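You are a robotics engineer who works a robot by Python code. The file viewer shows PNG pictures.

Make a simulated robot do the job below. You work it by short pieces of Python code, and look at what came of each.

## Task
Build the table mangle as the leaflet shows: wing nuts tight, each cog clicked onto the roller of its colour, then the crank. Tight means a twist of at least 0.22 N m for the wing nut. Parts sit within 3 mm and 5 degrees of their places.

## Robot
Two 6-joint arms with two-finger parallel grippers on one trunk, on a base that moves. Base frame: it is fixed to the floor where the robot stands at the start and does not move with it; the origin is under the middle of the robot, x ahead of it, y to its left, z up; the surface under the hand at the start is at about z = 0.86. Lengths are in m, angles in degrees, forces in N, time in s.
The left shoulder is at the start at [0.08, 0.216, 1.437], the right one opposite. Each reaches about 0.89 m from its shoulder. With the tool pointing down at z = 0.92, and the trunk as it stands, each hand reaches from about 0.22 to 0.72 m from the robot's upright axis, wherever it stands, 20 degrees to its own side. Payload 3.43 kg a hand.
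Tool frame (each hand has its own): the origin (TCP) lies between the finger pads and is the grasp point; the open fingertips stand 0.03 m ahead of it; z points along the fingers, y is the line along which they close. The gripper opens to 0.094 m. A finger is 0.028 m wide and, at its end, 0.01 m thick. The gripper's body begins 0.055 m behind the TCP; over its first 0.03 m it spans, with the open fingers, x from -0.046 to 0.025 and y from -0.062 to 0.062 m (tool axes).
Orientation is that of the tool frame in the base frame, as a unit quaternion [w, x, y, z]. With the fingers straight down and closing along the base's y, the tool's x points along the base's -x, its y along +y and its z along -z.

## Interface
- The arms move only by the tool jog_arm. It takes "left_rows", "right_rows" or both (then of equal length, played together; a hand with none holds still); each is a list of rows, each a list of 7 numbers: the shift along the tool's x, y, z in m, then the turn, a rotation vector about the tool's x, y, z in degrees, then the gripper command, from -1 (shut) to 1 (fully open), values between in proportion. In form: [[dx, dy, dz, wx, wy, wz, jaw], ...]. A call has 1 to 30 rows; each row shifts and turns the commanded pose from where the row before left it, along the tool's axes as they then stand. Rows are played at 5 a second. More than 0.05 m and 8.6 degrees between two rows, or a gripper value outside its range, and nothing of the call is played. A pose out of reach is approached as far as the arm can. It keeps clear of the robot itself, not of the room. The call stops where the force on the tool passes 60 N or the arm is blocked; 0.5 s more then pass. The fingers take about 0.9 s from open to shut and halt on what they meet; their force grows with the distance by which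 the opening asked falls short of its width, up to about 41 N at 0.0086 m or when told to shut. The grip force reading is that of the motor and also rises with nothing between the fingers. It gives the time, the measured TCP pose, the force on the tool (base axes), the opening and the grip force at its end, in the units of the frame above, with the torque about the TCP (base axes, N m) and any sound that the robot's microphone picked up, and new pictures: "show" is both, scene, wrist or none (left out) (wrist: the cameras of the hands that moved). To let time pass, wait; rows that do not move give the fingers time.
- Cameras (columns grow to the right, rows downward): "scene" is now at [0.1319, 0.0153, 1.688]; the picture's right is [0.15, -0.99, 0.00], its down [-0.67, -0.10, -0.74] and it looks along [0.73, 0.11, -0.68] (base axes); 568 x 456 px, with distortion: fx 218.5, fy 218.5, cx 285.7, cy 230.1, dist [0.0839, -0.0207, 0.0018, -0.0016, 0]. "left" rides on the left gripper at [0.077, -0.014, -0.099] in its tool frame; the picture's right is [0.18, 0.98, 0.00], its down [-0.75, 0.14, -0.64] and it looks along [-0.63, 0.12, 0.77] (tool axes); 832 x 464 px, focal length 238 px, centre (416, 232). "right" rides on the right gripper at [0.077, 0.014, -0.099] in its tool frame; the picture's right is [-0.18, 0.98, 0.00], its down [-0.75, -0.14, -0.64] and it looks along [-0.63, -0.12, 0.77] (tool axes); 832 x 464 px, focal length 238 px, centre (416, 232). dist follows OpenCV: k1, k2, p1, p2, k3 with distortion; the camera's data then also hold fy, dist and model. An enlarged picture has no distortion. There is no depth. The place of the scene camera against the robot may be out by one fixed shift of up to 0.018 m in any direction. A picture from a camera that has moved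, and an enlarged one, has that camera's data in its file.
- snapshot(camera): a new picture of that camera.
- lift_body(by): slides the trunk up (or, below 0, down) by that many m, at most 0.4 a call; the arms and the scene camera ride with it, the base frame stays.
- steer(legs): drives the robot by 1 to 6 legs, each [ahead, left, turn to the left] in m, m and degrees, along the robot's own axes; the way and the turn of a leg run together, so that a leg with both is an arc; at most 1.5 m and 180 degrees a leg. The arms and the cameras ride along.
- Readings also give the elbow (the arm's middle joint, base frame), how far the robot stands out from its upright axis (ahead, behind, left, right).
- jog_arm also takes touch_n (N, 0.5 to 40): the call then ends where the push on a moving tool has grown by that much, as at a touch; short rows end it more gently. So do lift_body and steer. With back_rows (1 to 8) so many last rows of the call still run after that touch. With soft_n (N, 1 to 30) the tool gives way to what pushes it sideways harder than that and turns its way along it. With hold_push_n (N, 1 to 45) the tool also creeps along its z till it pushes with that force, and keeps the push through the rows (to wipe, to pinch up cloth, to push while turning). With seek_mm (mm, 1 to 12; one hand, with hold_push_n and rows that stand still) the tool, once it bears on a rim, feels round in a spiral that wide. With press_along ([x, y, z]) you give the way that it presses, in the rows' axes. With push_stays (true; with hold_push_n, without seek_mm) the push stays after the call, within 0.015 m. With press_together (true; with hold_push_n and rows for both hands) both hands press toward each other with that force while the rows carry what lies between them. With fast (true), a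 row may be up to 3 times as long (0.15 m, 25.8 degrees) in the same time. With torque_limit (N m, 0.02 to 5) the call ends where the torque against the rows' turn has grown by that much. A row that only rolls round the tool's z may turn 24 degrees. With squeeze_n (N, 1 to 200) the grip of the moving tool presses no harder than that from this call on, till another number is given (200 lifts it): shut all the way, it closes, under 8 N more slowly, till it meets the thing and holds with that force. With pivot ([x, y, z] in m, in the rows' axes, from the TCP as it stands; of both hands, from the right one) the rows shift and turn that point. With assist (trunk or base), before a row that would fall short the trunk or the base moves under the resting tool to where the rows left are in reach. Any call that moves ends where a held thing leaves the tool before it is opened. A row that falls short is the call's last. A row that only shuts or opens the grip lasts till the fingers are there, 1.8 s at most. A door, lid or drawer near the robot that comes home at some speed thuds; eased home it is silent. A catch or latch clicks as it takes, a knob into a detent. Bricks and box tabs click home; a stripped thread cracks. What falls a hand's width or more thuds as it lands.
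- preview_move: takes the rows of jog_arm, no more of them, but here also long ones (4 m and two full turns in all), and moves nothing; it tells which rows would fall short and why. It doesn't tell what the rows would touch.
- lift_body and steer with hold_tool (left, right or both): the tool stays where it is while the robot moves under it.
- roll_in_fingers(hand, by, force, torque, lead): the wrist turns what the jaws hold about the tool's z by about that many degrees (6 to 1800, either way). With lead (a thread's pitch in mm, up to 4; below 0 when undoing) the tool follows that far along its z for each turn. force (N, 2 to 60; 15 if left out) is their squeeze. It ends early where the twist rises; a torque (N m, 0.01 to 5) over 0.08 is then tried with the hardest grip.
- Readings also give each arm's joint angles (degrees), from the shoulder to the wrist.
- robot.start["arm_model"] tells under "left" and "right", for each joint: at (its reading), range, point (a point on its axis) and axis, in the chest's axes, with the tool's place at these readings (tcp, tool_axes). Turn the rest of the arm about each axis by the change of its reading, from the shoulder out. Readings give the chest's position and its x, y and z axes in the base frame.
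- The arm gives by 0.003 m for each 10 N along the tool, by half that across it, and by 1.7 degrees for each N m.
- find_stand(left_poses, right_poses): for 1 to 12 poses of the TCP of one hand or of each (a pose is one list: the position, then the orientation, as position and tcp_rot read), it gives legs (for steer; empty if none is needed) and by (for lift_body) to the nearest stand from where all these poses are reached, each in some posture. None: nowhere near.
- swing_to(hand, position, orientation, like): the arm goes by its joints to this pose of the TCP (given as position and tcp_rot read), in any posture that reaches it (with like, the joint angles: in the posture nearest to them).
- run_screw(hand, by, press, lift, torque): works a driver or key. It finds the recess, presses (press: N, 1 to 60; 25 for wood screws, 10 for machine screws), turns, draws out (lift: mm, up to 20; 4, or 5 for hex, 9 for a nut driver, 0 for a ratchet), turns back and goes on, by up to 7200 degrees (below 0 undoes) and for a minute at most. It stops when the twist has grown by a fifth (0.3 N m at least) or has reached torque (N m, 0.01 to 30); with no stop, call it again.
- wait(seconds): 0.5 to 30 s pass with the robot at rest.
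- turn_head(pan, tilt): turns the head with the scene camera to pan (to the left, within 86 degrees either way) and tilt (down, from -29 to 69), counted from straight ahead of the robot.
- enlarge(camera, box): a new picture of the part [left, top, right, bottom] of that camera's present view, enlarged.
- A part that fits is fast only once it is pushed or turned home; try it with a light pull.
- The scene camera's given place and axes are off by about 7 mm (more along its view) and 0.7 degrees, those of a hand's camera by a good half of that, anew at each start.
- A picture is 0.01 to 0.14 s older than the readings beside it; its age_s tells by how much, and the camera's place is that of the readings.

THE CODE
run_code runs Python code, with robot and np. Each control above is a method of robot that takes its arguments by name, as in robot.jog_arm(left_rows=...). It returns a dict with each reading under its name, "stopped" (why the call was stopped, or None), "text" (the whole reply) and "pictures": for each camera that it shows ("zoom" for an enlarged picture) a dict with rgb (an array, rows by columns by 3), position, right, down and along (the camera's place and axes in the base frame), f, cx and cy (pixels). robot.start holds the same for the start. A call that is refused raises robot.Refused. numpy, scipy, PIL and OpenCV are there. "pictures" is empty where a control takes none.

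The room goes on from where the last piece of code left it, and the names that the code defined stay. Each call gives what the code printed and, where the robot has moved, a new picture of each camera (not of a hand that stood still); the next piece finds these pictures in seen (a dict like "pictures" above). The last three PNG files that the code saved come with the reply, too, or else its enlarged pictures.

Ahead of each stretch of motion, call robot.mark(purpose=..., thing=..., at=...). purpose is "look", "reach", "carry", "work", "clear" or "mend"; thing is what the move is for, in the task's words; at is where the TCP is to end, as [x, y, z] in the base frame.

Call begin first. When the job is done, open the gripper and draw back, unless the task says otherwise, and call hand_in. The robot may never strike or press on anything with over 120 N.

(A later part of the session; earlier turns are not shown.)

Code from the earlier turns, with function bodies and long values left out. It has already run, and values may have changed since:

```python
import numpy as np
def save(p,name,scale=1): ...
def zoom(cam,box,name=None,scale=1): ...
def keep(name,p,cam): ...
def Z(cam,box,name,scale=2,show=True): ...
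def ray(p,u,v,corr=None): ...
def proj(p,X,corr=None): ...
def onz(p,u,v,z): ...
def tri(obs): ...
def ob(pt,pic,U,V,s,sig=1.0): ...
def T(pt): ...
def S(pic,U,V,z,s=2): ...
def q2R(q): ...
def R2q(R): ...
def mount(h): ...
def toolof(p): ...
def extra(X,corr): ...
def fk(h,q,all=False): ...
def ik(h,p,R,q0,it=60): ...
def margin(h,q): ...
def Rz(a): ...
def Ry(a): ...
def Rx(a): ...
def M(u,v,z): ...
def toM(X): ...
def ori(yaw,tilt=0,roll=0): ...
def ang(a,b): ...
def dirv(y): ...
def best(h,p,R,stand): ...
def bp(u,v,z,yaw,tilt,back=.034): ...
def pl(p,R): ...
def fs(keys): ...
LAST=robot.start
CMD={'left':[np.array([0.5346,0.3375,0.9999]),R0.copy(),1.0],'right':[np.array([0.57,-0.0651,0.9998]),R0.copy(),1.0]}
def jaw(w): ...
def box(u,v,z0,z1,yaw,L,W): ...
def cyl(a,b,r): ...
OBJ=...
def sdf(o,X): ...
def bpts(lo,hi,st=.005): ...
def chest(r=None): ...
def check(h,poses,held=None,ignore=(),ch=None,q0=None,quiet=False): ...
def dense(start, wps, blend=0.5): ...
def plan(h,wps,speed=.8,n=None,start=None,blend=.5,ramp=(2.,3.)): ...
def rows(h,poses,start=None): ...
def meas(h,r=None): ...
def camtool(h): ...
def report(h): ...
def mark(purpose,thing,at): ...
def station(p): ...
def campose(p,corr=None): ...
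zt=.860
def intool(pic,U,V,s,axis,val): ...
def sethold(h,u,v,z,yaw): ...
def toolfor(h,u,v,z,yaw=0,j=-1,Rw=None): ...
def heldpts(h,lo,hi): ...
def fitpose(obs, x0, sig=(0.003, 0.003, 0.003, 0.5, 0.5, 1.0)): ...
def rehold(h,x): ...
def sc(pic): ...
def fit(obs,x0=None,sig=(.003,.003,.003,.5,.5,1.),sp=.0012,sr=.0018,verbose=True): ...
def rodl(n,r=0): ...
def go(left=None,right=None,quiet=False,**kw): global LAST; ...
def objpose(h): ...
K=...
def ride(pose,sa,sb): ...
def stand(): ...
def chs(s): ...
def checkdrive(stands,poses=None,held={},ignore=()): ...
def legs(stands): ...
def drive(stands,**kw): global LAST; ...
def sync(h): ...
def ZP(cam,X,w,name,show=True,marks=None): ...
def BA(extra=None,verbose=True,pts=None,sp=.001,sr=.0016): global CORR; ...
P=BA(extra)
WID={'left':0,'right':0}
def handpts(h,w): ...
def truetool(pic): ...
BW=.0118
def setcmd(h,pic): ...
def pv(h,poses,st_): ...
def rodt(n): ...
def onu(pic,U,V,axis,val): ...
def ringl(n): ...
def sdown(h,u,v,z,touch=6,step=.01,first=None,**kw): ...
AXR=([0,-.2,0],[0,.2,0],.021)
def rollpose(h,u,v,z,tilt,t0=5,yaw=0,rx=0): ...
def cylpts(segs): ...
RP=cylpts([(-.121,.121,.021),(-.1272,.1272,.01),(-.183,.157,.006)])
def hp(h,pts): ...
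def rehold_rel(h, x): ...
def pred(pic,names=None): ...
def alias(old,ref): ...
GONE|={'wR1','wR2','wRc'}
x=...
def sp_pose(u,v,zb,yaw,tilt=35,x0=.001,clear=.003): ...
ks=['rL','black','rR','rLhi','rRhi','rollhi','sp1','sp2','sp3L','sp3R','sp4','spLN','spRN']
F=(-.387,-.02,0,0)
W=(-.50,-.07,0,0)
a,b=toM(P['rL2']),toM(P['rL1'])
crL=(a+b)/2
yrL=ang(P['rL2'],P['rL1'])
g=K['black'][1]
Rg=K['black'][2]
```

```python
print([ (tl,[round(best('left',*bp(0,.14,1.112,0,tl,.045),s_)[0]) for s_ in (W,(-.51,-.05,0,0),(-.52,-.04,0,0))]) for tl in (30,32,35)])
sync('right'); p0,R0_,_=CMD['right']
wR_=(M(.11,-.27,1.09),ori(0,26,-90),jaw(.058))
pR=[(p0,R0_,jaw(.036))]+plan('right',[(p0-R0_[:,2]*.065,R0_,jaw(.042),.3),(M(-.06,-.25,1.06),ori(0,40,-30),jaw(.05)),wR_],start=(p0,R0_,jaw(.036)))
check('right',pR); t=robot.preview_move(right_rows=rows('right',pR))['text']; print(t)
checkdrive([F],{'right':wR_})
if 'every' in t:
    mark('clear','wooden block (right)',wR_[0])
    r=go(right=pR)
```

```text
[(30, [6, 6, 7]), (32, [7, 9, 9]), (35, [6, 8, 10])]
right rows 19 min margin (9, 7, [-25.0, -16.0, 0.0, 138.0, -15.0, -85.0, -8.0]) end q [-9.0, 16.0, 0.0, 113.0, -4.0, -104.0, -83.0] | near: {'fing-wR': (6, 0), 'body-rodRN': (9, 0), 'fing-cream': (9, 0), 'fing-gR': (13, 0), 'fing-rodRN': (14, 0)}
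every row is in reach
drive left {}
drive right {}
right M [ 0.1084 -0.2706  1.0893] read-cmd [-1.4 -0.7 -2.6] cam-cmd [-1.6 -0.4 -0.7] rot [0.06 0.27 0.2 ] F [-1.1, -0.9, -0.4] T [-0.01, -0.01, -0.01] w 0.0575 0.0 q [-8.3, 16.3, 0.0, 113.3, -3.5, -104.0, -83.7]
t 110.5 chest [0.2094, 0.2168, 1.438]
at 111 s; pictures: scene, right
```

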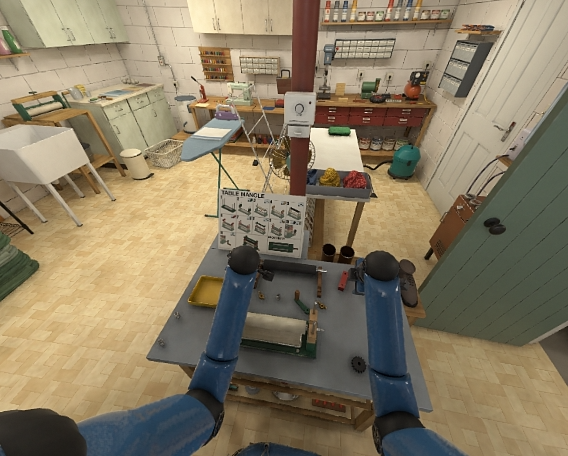

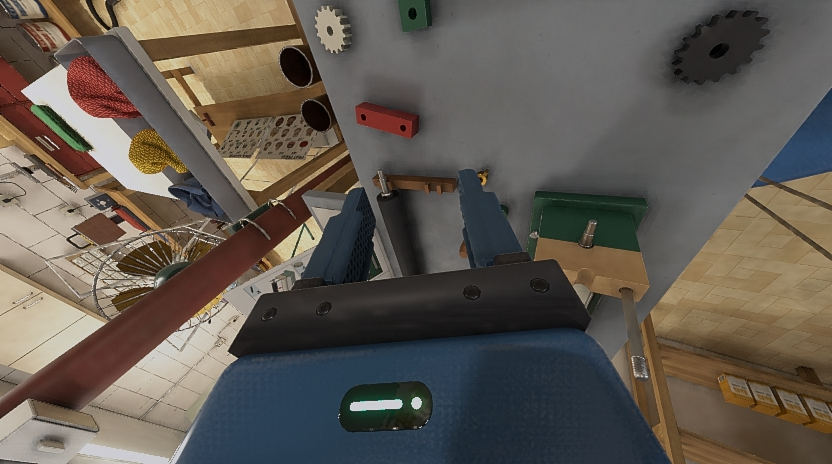

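```python
mark('reach','black roller',ride(tuple(CMD['right']),stand(),F)[0])
r=drive([F])
sync('left'); sync('right')
g,Rg=bp(crL[0],crL[1],zt+.036,yrL,30,.045)
pL=plan('left',[(g-Rg[:,2]*.10,Rg,jaw(.04),.45),(g-Rg[:,2]*.03,Rg,jaw(.04))],ramp=(2,4))
check('left',pL); print(robot.preview_move(left_rows=rows('left',pL+[(g,Rg,0)]))['text'])
```

```text
stopped None stand [-0.3862 -0.0185  0.0967  0.0002] [0.291, 0.3013, -5.8] t 112.4
left M [0.1801 0.2149 1.1087] read-cmd [ 0.5  1.8 -1. ] cam-cmd [1.2 0.7 0. ] rot [ 0.03 -0.15  0.05] F [0.2, 0.9, 1.0] T [0.0, 0.01, -0.03] w 0.0415 0.0 q [-7.6, 11.8, 0.0, 118.6, -23.5, -96.5, 61.9]
right M [ 0.1827 -0.1742  1.0883] read-cmd [ 0.1 -1.6 -1.9] cam-cmd [-1.7 -1.2 -0.6] rot [-0.01  0.4   0.16] F [0.8, 0.1, -1.0] T [-0.01, 0.02, -0.02] w 0.0575 0.0 q [-8.3, 16.2, 0.0, 113.4, -3.5, -104.0, -83.7]
left rows 9 min margin (15, 3, [-16.0, 26.0, 0.0, 83.0, -31.0, -100.0, 82.0]) end q [-15.0, 41.0, 0.0, 41.0, -30.0, -84.0, 97.0] | near: {'fing-blackS': (12, 7), 'fing-rL': (14, 8)}
every row is in reach
at 112 s; pictures: scene, right, left
```

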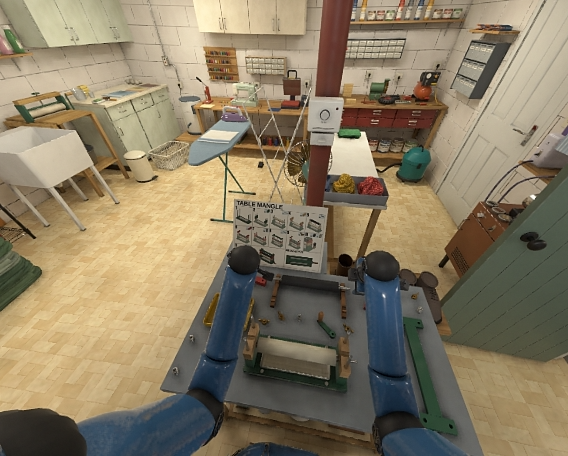

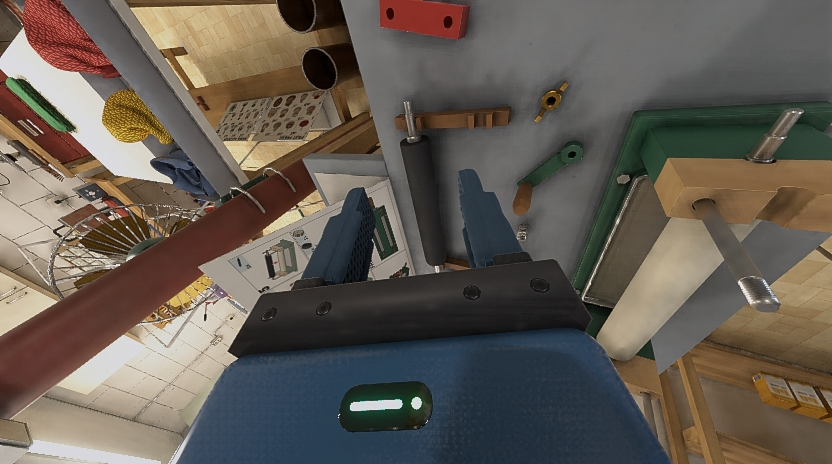

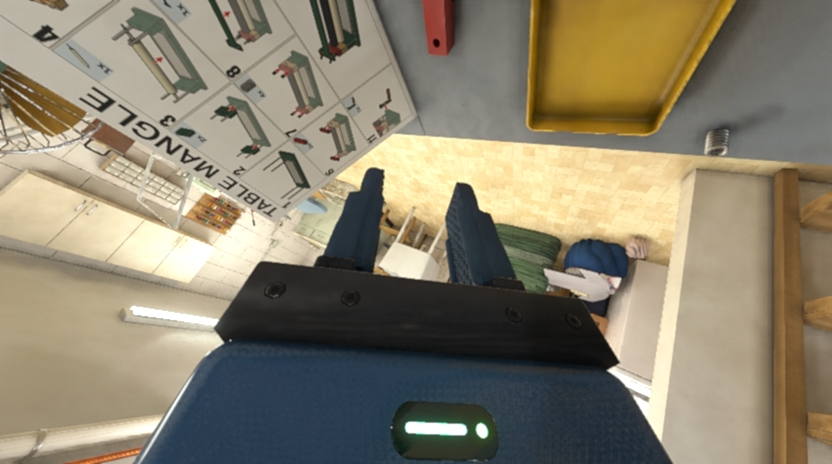

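```python
pre=g-Rg[:,2]*.012+[0,0,.02]
pL=plan('left',[(pre-Rg[:,2]*.03+[0,0,.045],Rg,jaw(.04),.45),(pre,Rg,jaw(.04))],ramp=(2,4))
check('left',pL)
mark('reach','red block (left)',g)
r=go(left=pL)
Z('left',[330,70,540,240],'l28',1.5); pred('l28')
```

```text
left rows 9 min margin (15, 2, [-13.0, 21.0, 0.0, 97.0, -30.0, -100.0, 73.0]) end q [-14.0, 40.0, 0.0, 42.0, -30.0, -85.0, 96.0] | near: {'fing-rL': (13, 8)}
left M [0.2679 0.1576 0.928 ] read-cmd [-1.2 -0.8  2. ] cam-cmd [ 0.2 -1.2  1.6] rot [ 0.25 -0.08  0.04] F [0.1, -0.2, 1.2] T [-0.01, 0.01, 0.0] w 0.0394 0.0 q [-14.1, 39.7, 0.0, 43.1, -30.4, -85.0, 95.8]
t 115.2 chest [0.292, 0.3019, 1.4362]
l28 {'rL1': (511, 579), 'rL2': (560, 423), 'blackL': (410, 215)}
at 115 s; pictures: scene, left, l28.png
```

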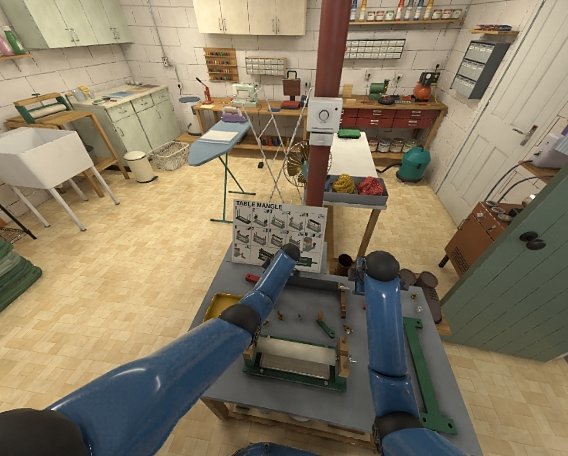

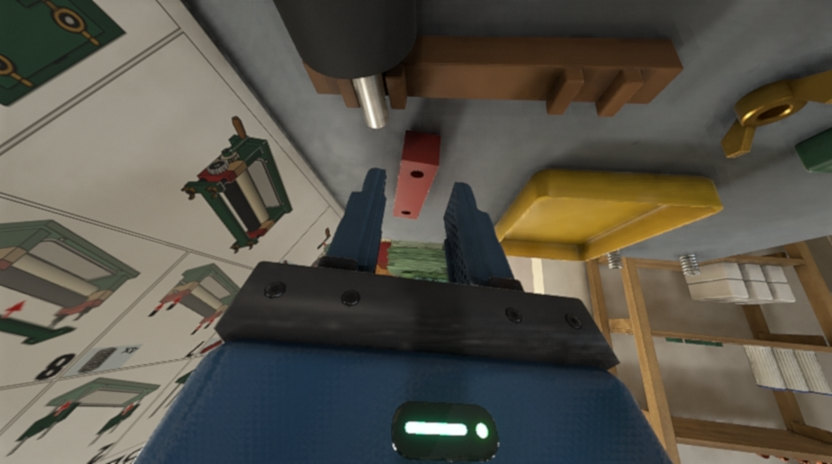

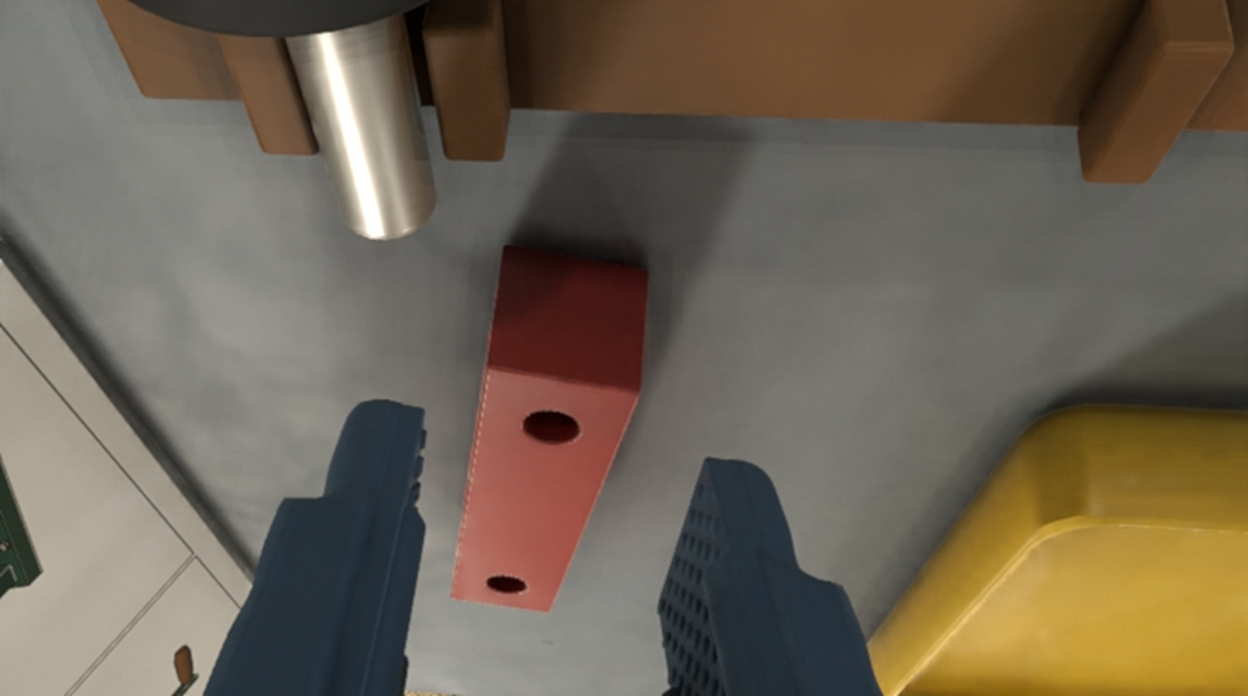

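```python
for HR in (.022,.023,.024):
    o=[('p',[-.045,-BW,0],'l28',505,245),('p',[-.045,BW,0],'l28',648,268),('p',[-.045,-BW,HR],'l28',487,367),('p',[-.045,BW,HR],'l28',641,391),('p',[-.032,0,HR],'l28',551,427),('p',[.032,0,HR],'l28',506,584),('p',[.045,-BW,HR],'l28',451,598),('p',[.045,BW,HR],'l28',549,611)]
    x=fit(o,[crL[0],crL[1],.860,0,0,yrL],sig=(.0003,.0003,.0003,.05,.05,.4),sp=.002)
```

```text
pose [ 0.2779  0.2087  0.86   -0.0144  0.0213 78.8143] sd [0.3 0.3 0.3] [0.05 0.05 0.14]
 res [ 1.9 -0.9 -1.7 -3.9  0.7  2.6 -0.5  0.6  0.   1.7 -0.3  1.1  0.8 -0.  -0.6 -1.5]
  left [-1.1  0.  -1.9] [ 0.09  0.04 -0.02]
pose [ 0.2779  0.2088  0.86   -0.0132  0.0087 78.7815] sd [0.3 0.3 0.3] [0.05 0.05 0.14]
 res [ 1.3  0.7 -1.  -2.3  0.   1.4  0.2 -0.5 -0.   0.8 -0.3  1.1  0.4  0.1 -0.2 -1.4]
  left [-1.3 -1.2 -0.1] [ 0.04  0.05 -0.02]
pose [ 0.2779  0.2088  0.86   -0.0119 -0.0044 78.7486] sd [0.3 0.3 0.3] [0.05 0.05 0.14]
 res [ 0.6  2.3 -0.4 -0.7 -0.6  0.2  0.9 -1.7 -0.  -0.1 -0.4  1.1 -0.   0.3  0.1 -1.3]
  left [-1.6 -2.4  1.6] [-0.    0.06 -0.02]
at 115 s; pictures: none, as the robot has not moved
```

```python
HR=.0236
def redobs(pic,c): 
    L=[[-.045,-BW,0],[-.045,BW,0],[-.045,-BW,HR],[-.045,BW,HR],[-.032,0,HR],[.032,0,HR],[.045,-BW,HR],[.045,BW,HR]]
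    return [('p',l,pic,*a) for l,a in zip(L,c) if a]
x=fit(redobs('l28',[(505,245),(648,268),(487,367),(641,391),(551,427),(506,584),(451,598),(549,611)]),[crL[0],crL[1],.860,0,0,yrL],sig=(.0003,.0003,.0003,.05,.05,.4),sp=.002,verbose=False)
t,R=truetool('l28'); print('true-cmd',(t-CMD['left'][0])*1e3)
CMD['left'][0]=t
g,Rg=bp(x[0],x[1],zt+.036,x[5],30,.045)
r=go(left=plan('left',[(g,Rg,jaw(.034))],n=4,ramp=(1,2))+[(g,Rg,-1)])
Z('left',[330,110,540,260],'l29',1.5)
sethold('left',x[0],x[1],zt,x[5]); WID['left']=.024; GONE|={'rL1','rL2'}
```

```text
true-cmd [-1.3036 -3.1846  2.5497]
left M [0.2698 0.1666 0.896 ] read-cmd [ 1.   1.5 -1.7] cam-cmd [ 0.9  1.9 -0. ] rot [ 0.23 -0.08  0.07] F [-0.1, 0.3, 0.4] T [-0.06, -0.02, 0.01] w 0.0238 41.3 q [-13.1, 44.6, 0.0, 27.6, -31.3, -75.6, 100.8]
t 116.8 chest [0.2918, 0.3018, 1.4362]
at 117 s; pictures: scene, left, l29.png
```

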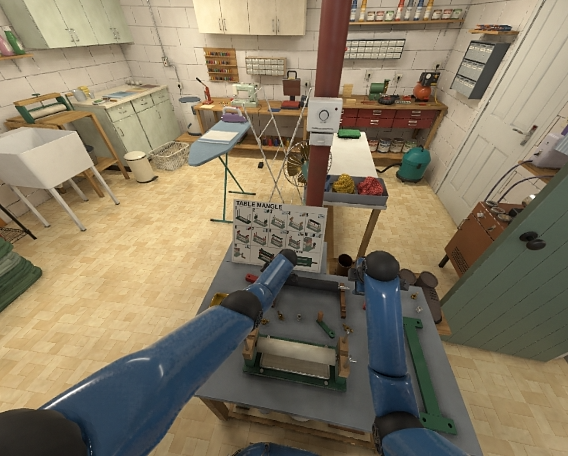

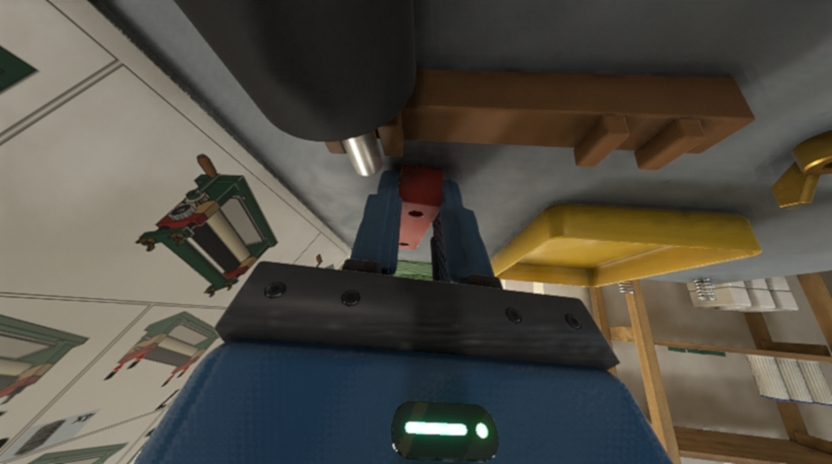

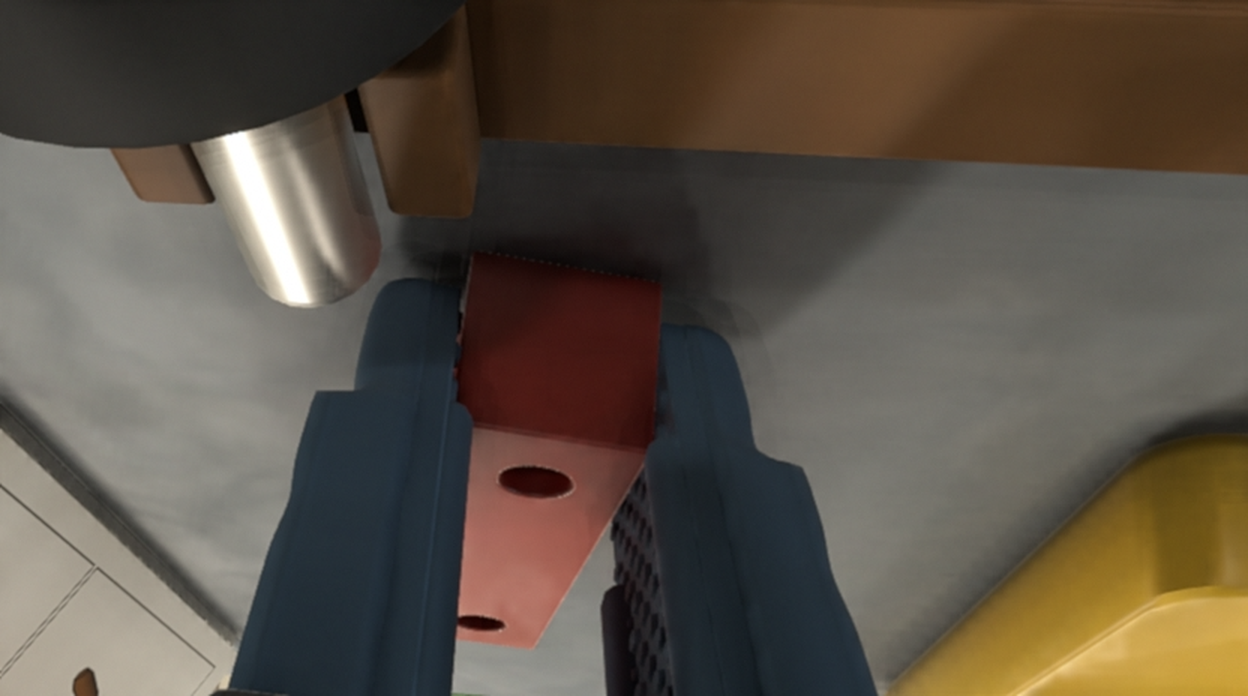

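```python
def armpts(h,pose,q):
    o,Rb=chest(); p,R,j=pose; q,_=ik(h,Rb.T@(p-o),Rb.T@R,q,25); pts=fk(h,q,True)[2]@Rb.T+o
    H=np.concatenate(list(handpts(h,(j+1)*.047).values()))[::6]@R.T+p
    S_=np.r_[np.linspace(p-R[:,2]*.15,p-R[:,2]*.205,3),np.linspace(pts[3],pts[5],8)]
    return np.r_[np.c_[H,np.zeros(len(H))],np.c_[S_,np.full(len(S_),.055)]],q
def apart(pL,pR):
    n=max(len(pL),len(pR)); pL=list(pL)+[pL[-1]]*(n-len(pL)); pR=list(pR)+[pR[-1]]*(n-len(pR)); qL,qR=LAST['left_joint angles'],LAST['right_joint angles']; out=[]
    for a,b in zip(pL,pR):
        A,qL=armpts('left',a,qL); B_,qR=armpts('right',b,qR); out.append(round(1e3*(np.linalg.norm(A[:,None,:3]-B_[None,:,:3],axis=2)-A[:,3:]-B_[:,3]).min()))
    print('apart mm',out)
HPL=heldpts('left',[-.045,-.012,0],[.045,.012,HR])
rideL=toolfor('left',.113,.305,1.08,0)
pL=plan('left',[toolfor('left',.277,.212,zt+.07,75),toolfor('left',.2,.29,1.03,35),rideL],ramp=(2,3))
Rg=ori(0,10,-90); g=M(.2886,-.026,.8855)-Rg[:,2]*.018
pR=[tuple(CMD['right'])]*6+plan('right',[(g-Rg[:,2]*.13,ori(0,14,-90),jaw(.058)),(g-Rg[:,2]*.035,Rg,jaw(.058))],ramp=(2,4))
check('left',pL,held=HPL,ignore=['rL']); check('right',pR,ignore=['rL']); apart(pL,pR)
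print(robot.preview_move(left_rows=rows('left',pL))['text'],robot.preview_move(right_rows=rows('right',pR+[(g,Rg,0)]))['text'])
```

```text
left rows 15 min margin (4, 14, [22.0, 3.0, 0.0, 136.0, 12.0, -111.0, -15.0]) end q [22.0, 3.0, 0.0, 136.0, 12.0, -111.0, -15.0] | near: {'held-table': (10, 0), 'fing-table': (13, 0), 'fing-blackS': (17, 0), 'fore-rodLN': (18, 3)}
right rows 16 min margin (11, 0, [-9.0, 16.0, 0.0, 113.0, -4.0, -104.0, -83.0]) end q [-21.0, 43.0, 0.0, 43.0, -4.0, -77.0, -69.0] | near: {'fing-black': (16, 15)}
apart mm [157, 150, 157, 176, 195, 213, 227, 229, 227, 234, 233, 231, 241, 252, 258, 259]
every row is in reach every row is in reach
at 117 s; pictures: scene
```

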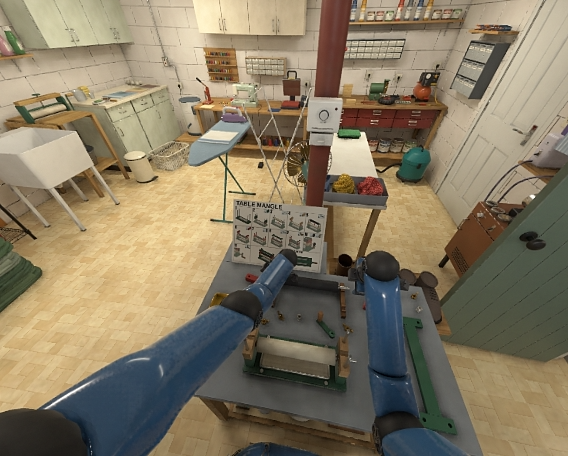

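```python
pR=[tuple(CMD['right'])]*4+plan('right',[(g-Rg[:,2]*.13,ori(0,14,-90),jaw(.058)),(g-Rg[:,2]*.035,Rg,jaw(.058))],ramp=(2,4),n=11)
mark('reach','black roller',g)
r=go(left=pL,right=pR)
Z('right',[280,30,600,270],'r30',1.5); pred('r30')
ZP('scene',M(.27,-.03,.886),100,'s30'); pred('s30')
```

```text
left M [0.0671 0.3065 1.1145] read-cmd [-1.6  2.4 -3.3] cam-cmd [-0.8  1.6 -1.5] rot [ 0.18 -0.15  0.22] F [-0.6, -0.5, -1.1] T [-0.01, 0.06, -0.02] w 0.0237 40.5 q [22.2, 2.9, 0.0, 135.6, 11.4, -109.8, -15.5]
right M [ 0.2761 -0.0271  0.9376] read-cmd [-2.5 -2.4 -0.8] cam-cmd [-3.4 -0.7 -0.1] rot [0.24 0.12 0.05] F [-0.5, -0.1, 0.1] T [0.01, 0.02, 0.03] w 0.0575 0.0 q [-20.6, 42.4, 0.0, 44.4, -3.3, -77.5, -68.9]
t 120.3 chest [0.2919, 0.3019, 1.4362]
r30 {'spM': (1211, 498), 'wn2': (1105, 663)}
s30 {'crT': (694, 746), 'wn1': (49, 835), 'spM': (448, 782), 'wn2': (241, 784), 'blackL': (156, 361), 'blackR': (1016, 470)}
at 120 s; pictures: scene, right, left, r30.png, s30.png
```

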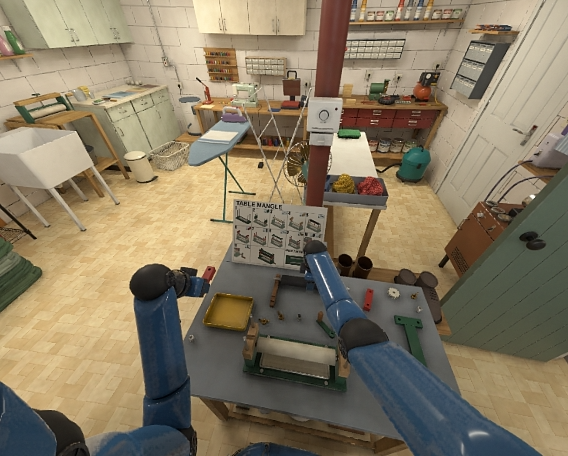

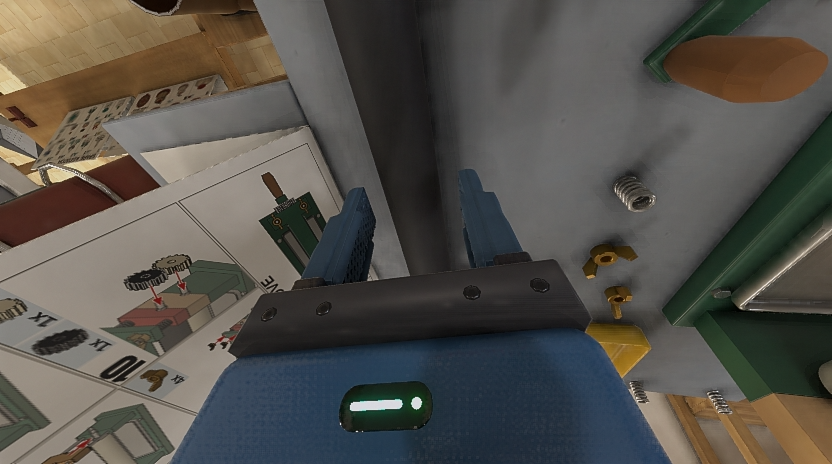

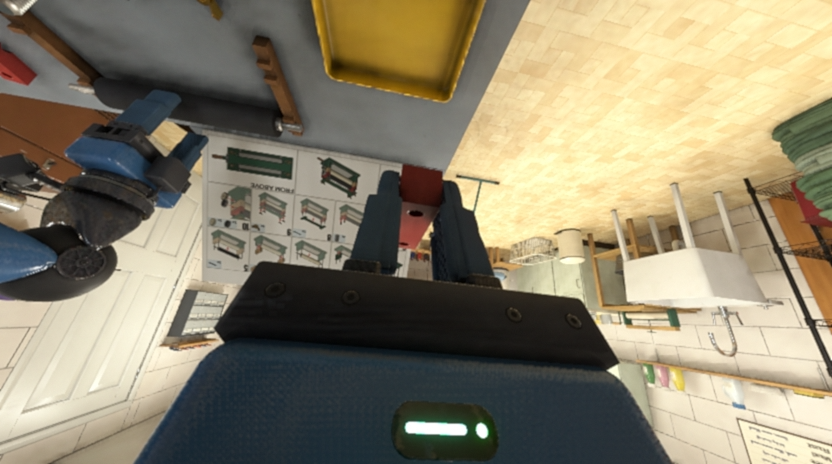

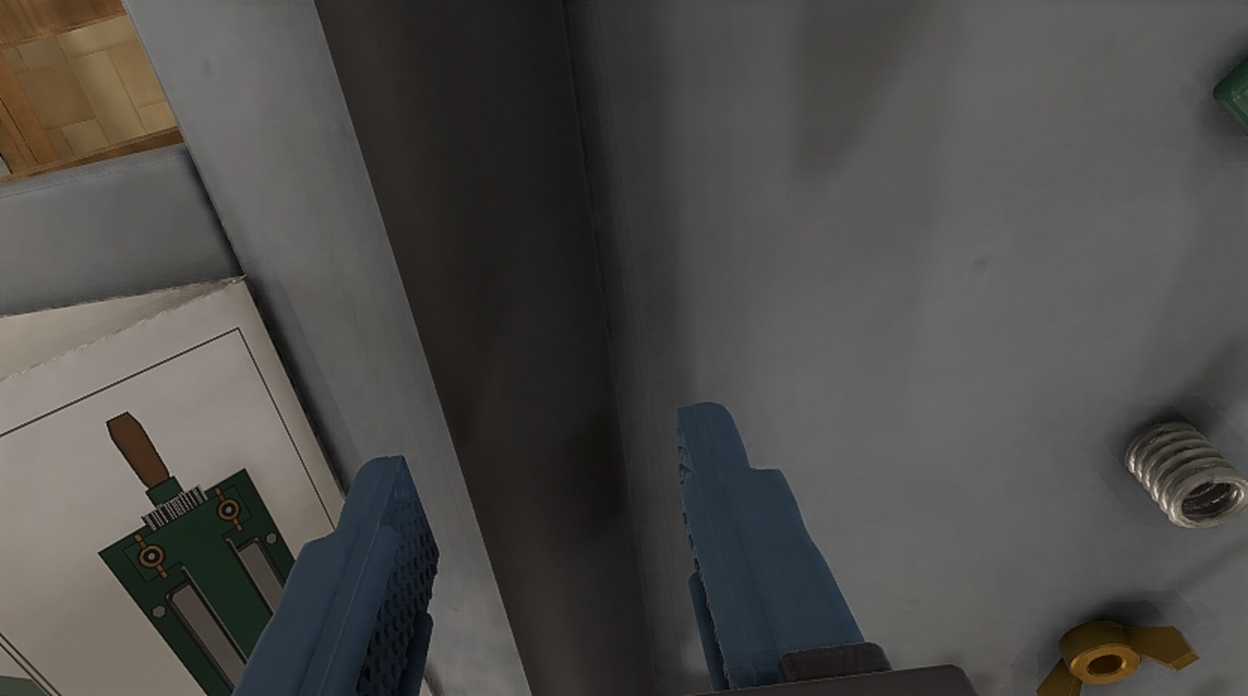

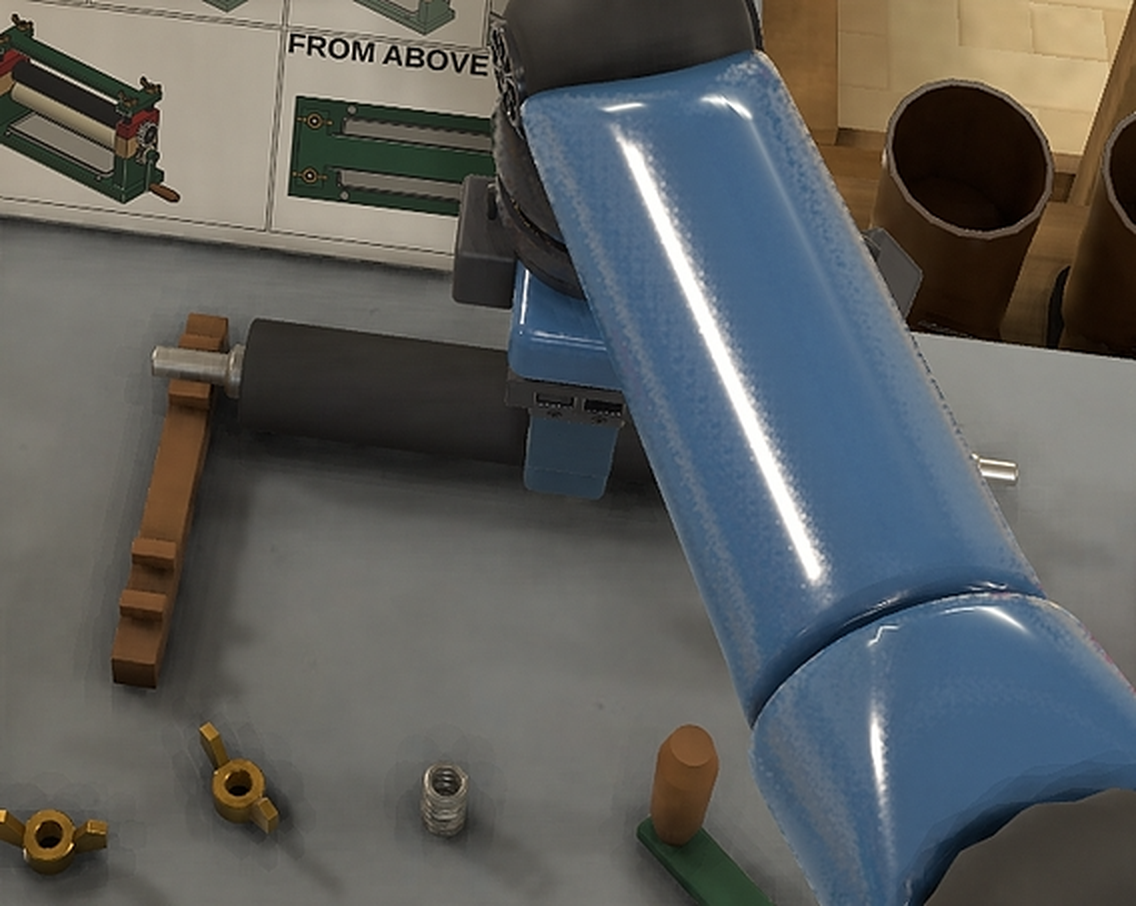

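```python
x=fit([('l',AXR,'r30',316,2),('l',AXR,'r30',529,694),('l',AXR,'r30',565,2),('l',AXR,'r30',623,440),('P','spM','r30',1211,498,.4),('P','wn2','r30',1105,663,.4)],[.2890,-.0247,.885,.2,0,.1],sig=(.0008,1e-5,.001,.2,.001,.2))
t,R=truetool('r30'); print((t-CMD['right'][0])*1e3)
CMD['right'][0]=t
g=M(x[0],-.026,.885)-Rg[:,2]*.018
r=go(right=plan('right',[(g,Rg,jaw(.052))],n=4,ramp=(1,2))+[(g,Rg,-1)])
WID['right']=.042; GONE|={'blackL','blackR'}
sethold('right',x[0],-.0247,.885,0)
s0=stand(); W=(-.50,-.07,0,0)
up=ride(rollpose('right',0,.001,1.10,32,t0=10),W,s0)
pR=plan('right',[rollpose('right',.287,-.0247,.97,12,t0=10),up],ramp=(2,3),speed=.7)
check('right',pR,held=hp('right',RP),ignore=['black','blackS','rL']); print(robot.preview_move(right_rows=rows('right',pR))['text'])
checkdrive([W],{'right':up},held={'right':hp('right',RP),'left':HPL},ignore=['black','blackS','rL'])
```

```text
pose [ 0.289  -0.0247  0.8843  0.2767  0.     -0.0172] sd [0.49 0.01 0.74] [0.18 0.   0.12]
 res [-0.6  0.1 -0.3 -0.2  0.  -0.3  0.   0.4]
  right [ 0.2 -0.2  0.5] [-0.03 -0.02  0.02]
[-3.1349 -0.9773  0.3835]
right M [ 0.285  -0.0263  0.9027] read-cmd [ 1.   0.5 -1.4] cam-cmd [-0.9 -0.2 -0.1] rot [0.27 0.61 0.05] F [-1.9, -0.7, 1.0] T [0.04, 0.07, -0.01] w 0.0414 40.8 q [-20.3, 53.0, 0.0, 17.2, -3.5, -61.3, -68.2]
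t 123.3 chest [0.2903, 0.302, 1.4356]
right rows 12 min margin (9, 10, [-43.0, 19.0, 0.0, 112.0, -22.0, -106.0, -58.0]) end q [-43.0, 19.0, 0.0, 112.0, -22.0, -106.0, -58.0] | near: {'held-cradL': (-2, 0), 'held-cradR': (-2, 0), 'held-table': (12, 0), 'fing-table': (16, 0)}
every row is in reach
drive left {}
drive right {('held', 'rodLF'): 14, ('held', 'rodRF'): 29, ('held', 'rodLN'): 29}
at 123 s; pictures: scene, right
```

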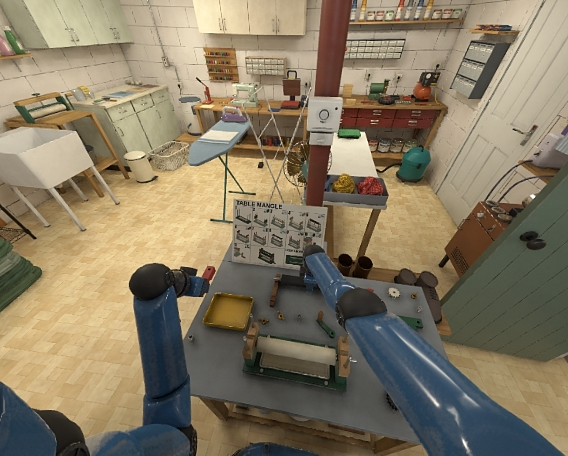

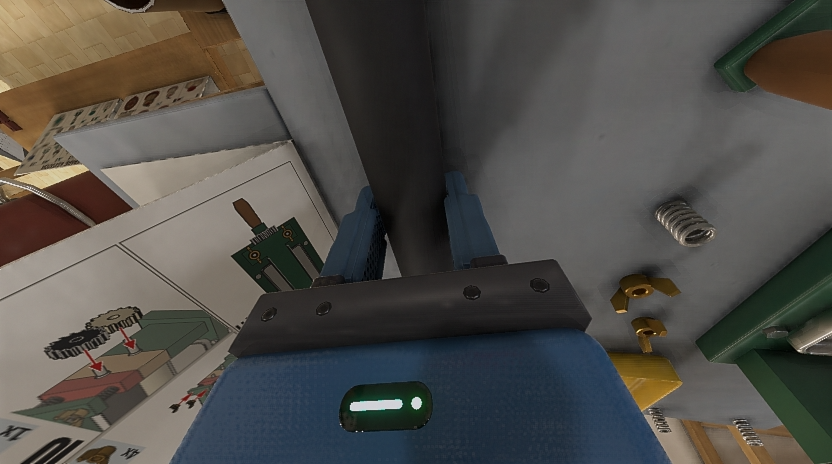

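```python
up=ride(rollpose('right',0,.001,1.106,32,t0=10),W,s0)
pR=plan('right',[rollpose('right',.287,-.0247,.97,12,t0=10),up],ramp=(2,3),speed=.7)
mark('carry','black roller',rollpose('right',0,0,.9865,18,t0=10)[0])
r=go(right=pR)
r=drive([W])
for k in('black','blackS','rL'): OBJ.pop(k)
print(objpose('right'),objpose('left'))
```

```text
right M [0.104  0.0514 1.121 ] read-cmd [ 3.  -0.4  1. ] cam-cmd [2.1 1.  0.9] rot [-0.19  0.34  0.33] F [0.0, -0.2, -6.7] T [-0.02, 0.06, 0.0] w 0.0414 40.7 q [-43.3, 19.9, 0.0, 112.8, -22.2, -107.2, -58.5]
t 126.1 chest [0.2935, 0.302, 1.4352]
stopped None stand [-0.5016 -0.0711 -0.0299 -0.0013] [0.1742, 0.2627, -5.8] t 127.9
left M [-0.0491  0.2561  1.1145] read-cmd [ 0.5  2.6 -2.3] cam-cmd [-0.9  3.3 -1.7] rot [ 0.2  -0.15  0.23] F [-0.2, 0.4, -1.7] T [0.07, 0.05, -0.02] w 0.0237 40.9 q [22.3, 3.1, 0.0, 135.8, 11.4, -110.2, -15.5]
right M [-0.0109 -0.0011  1.1218] read-cmd [3.3 1.  0.3] cam-cmd [3.5 0.5 1.4] rot [-0.11  0.32  0.27] F [-0.3, 0.4, -6.4] T [-0.01, 0.05, 0.0] w 0.0414 40.6 q [-43.2, 19.9, 0.0, 112.8, -22.2, -107.2, -58.5]
[ -0.0048  -0.0007   1.1051   0.     -22.      -0.0242] [-0.0029  0.2528  1.0802 -0.      0.     -0.1038]
at 128 s; pictures: scene, right, left
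```

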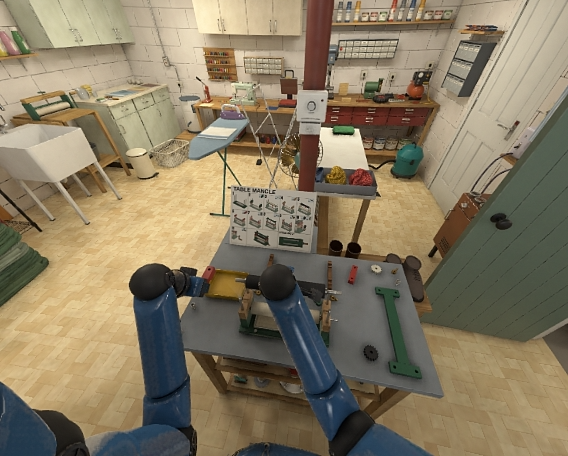

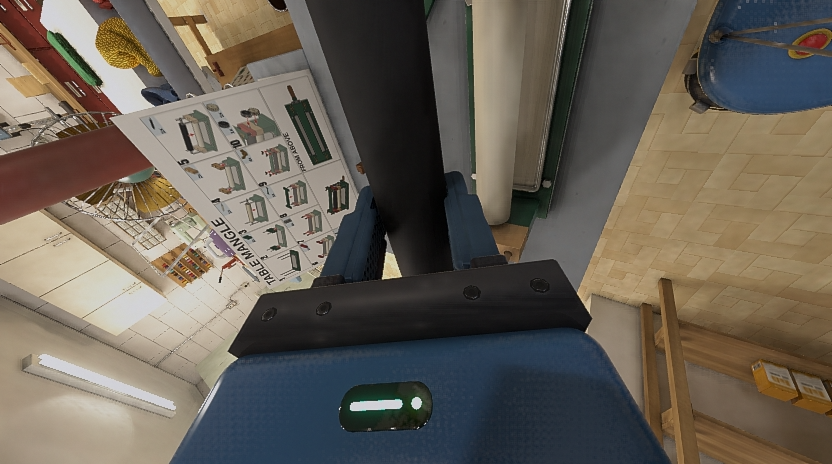

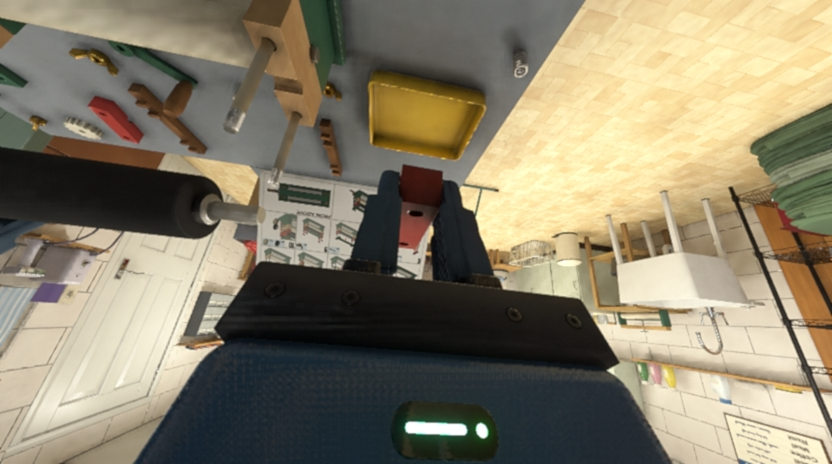

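```python
sync('right'); sync('left')
tg=rollpose('right',-.0004,.0007,1.008,18,t0=10,rx=.4)
pR=plan('right',[tg],ramp=(2,3),speed=.6)
check('right',pR,held=hp('right',RP))
r=go(right=pR)
ZP('scene',M(0,.13,1.01),60,'s31a'); ZP('scene',M(0,-.15,1.01),60,'s31b'); ZP('left',M(0,.125,1.02),220,'l31'); pred('l31'); pred('s31a'); pred('s31b')
```

```text
right rows 6 min margin (8, 0, [-43.0, 20.0, 0.0, 112.0, -22.0, -107.0, -58.0]) end q [-39.0, 19.0, 0.0, 98.0, -11.0, -103.0, -55.0] | near: {'held-wL': (6, 5), 'held-wR': (8, 5), 'held-rodLN': (17, 5), 'held-rodLF': (18, 5), 'held-rodRN': (18, 2), 'held-rodRF': (19, 5)}
right M [-0.0073 -0.0023  1.0251] read-cmd [-0.9 -1.8 -0.1] cam-cmd [-1.5 -1.5  0. ] rot [-0.27  0.43  0.13] F [0.3, -0.6, -5.5] T [0.0, 0.04, -0.02] w 0.0414 41.4 q [-38.8, 19.2, 0.0, 98.7, -11.0, -103.7, -55.4]
t 130.1 chest [0.1745, 0.2641, 1.4357]
l31 {'crT': (164, 363), 'wn1': (1070, 244), 'spM': (559, 288), 'boltFL': (841, 13), 'rodLNt': (485, 439), 'wn2': (855, 287)}
s31a {'wn1': (764, 371), 'boltFL': (842, 595), 'rodLFt': (523, 136), 'rodLNt': (416, 457), 'wn2': (1056, 301)}
s31b {'crH': (351, 315), 'rodRFt': (561, 107), 'wn3': (613, 233), 'rodRNt': (561, 460)}
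at 130 s; pictures: scene, right, s31a.png, s31b.png, l31.png
```

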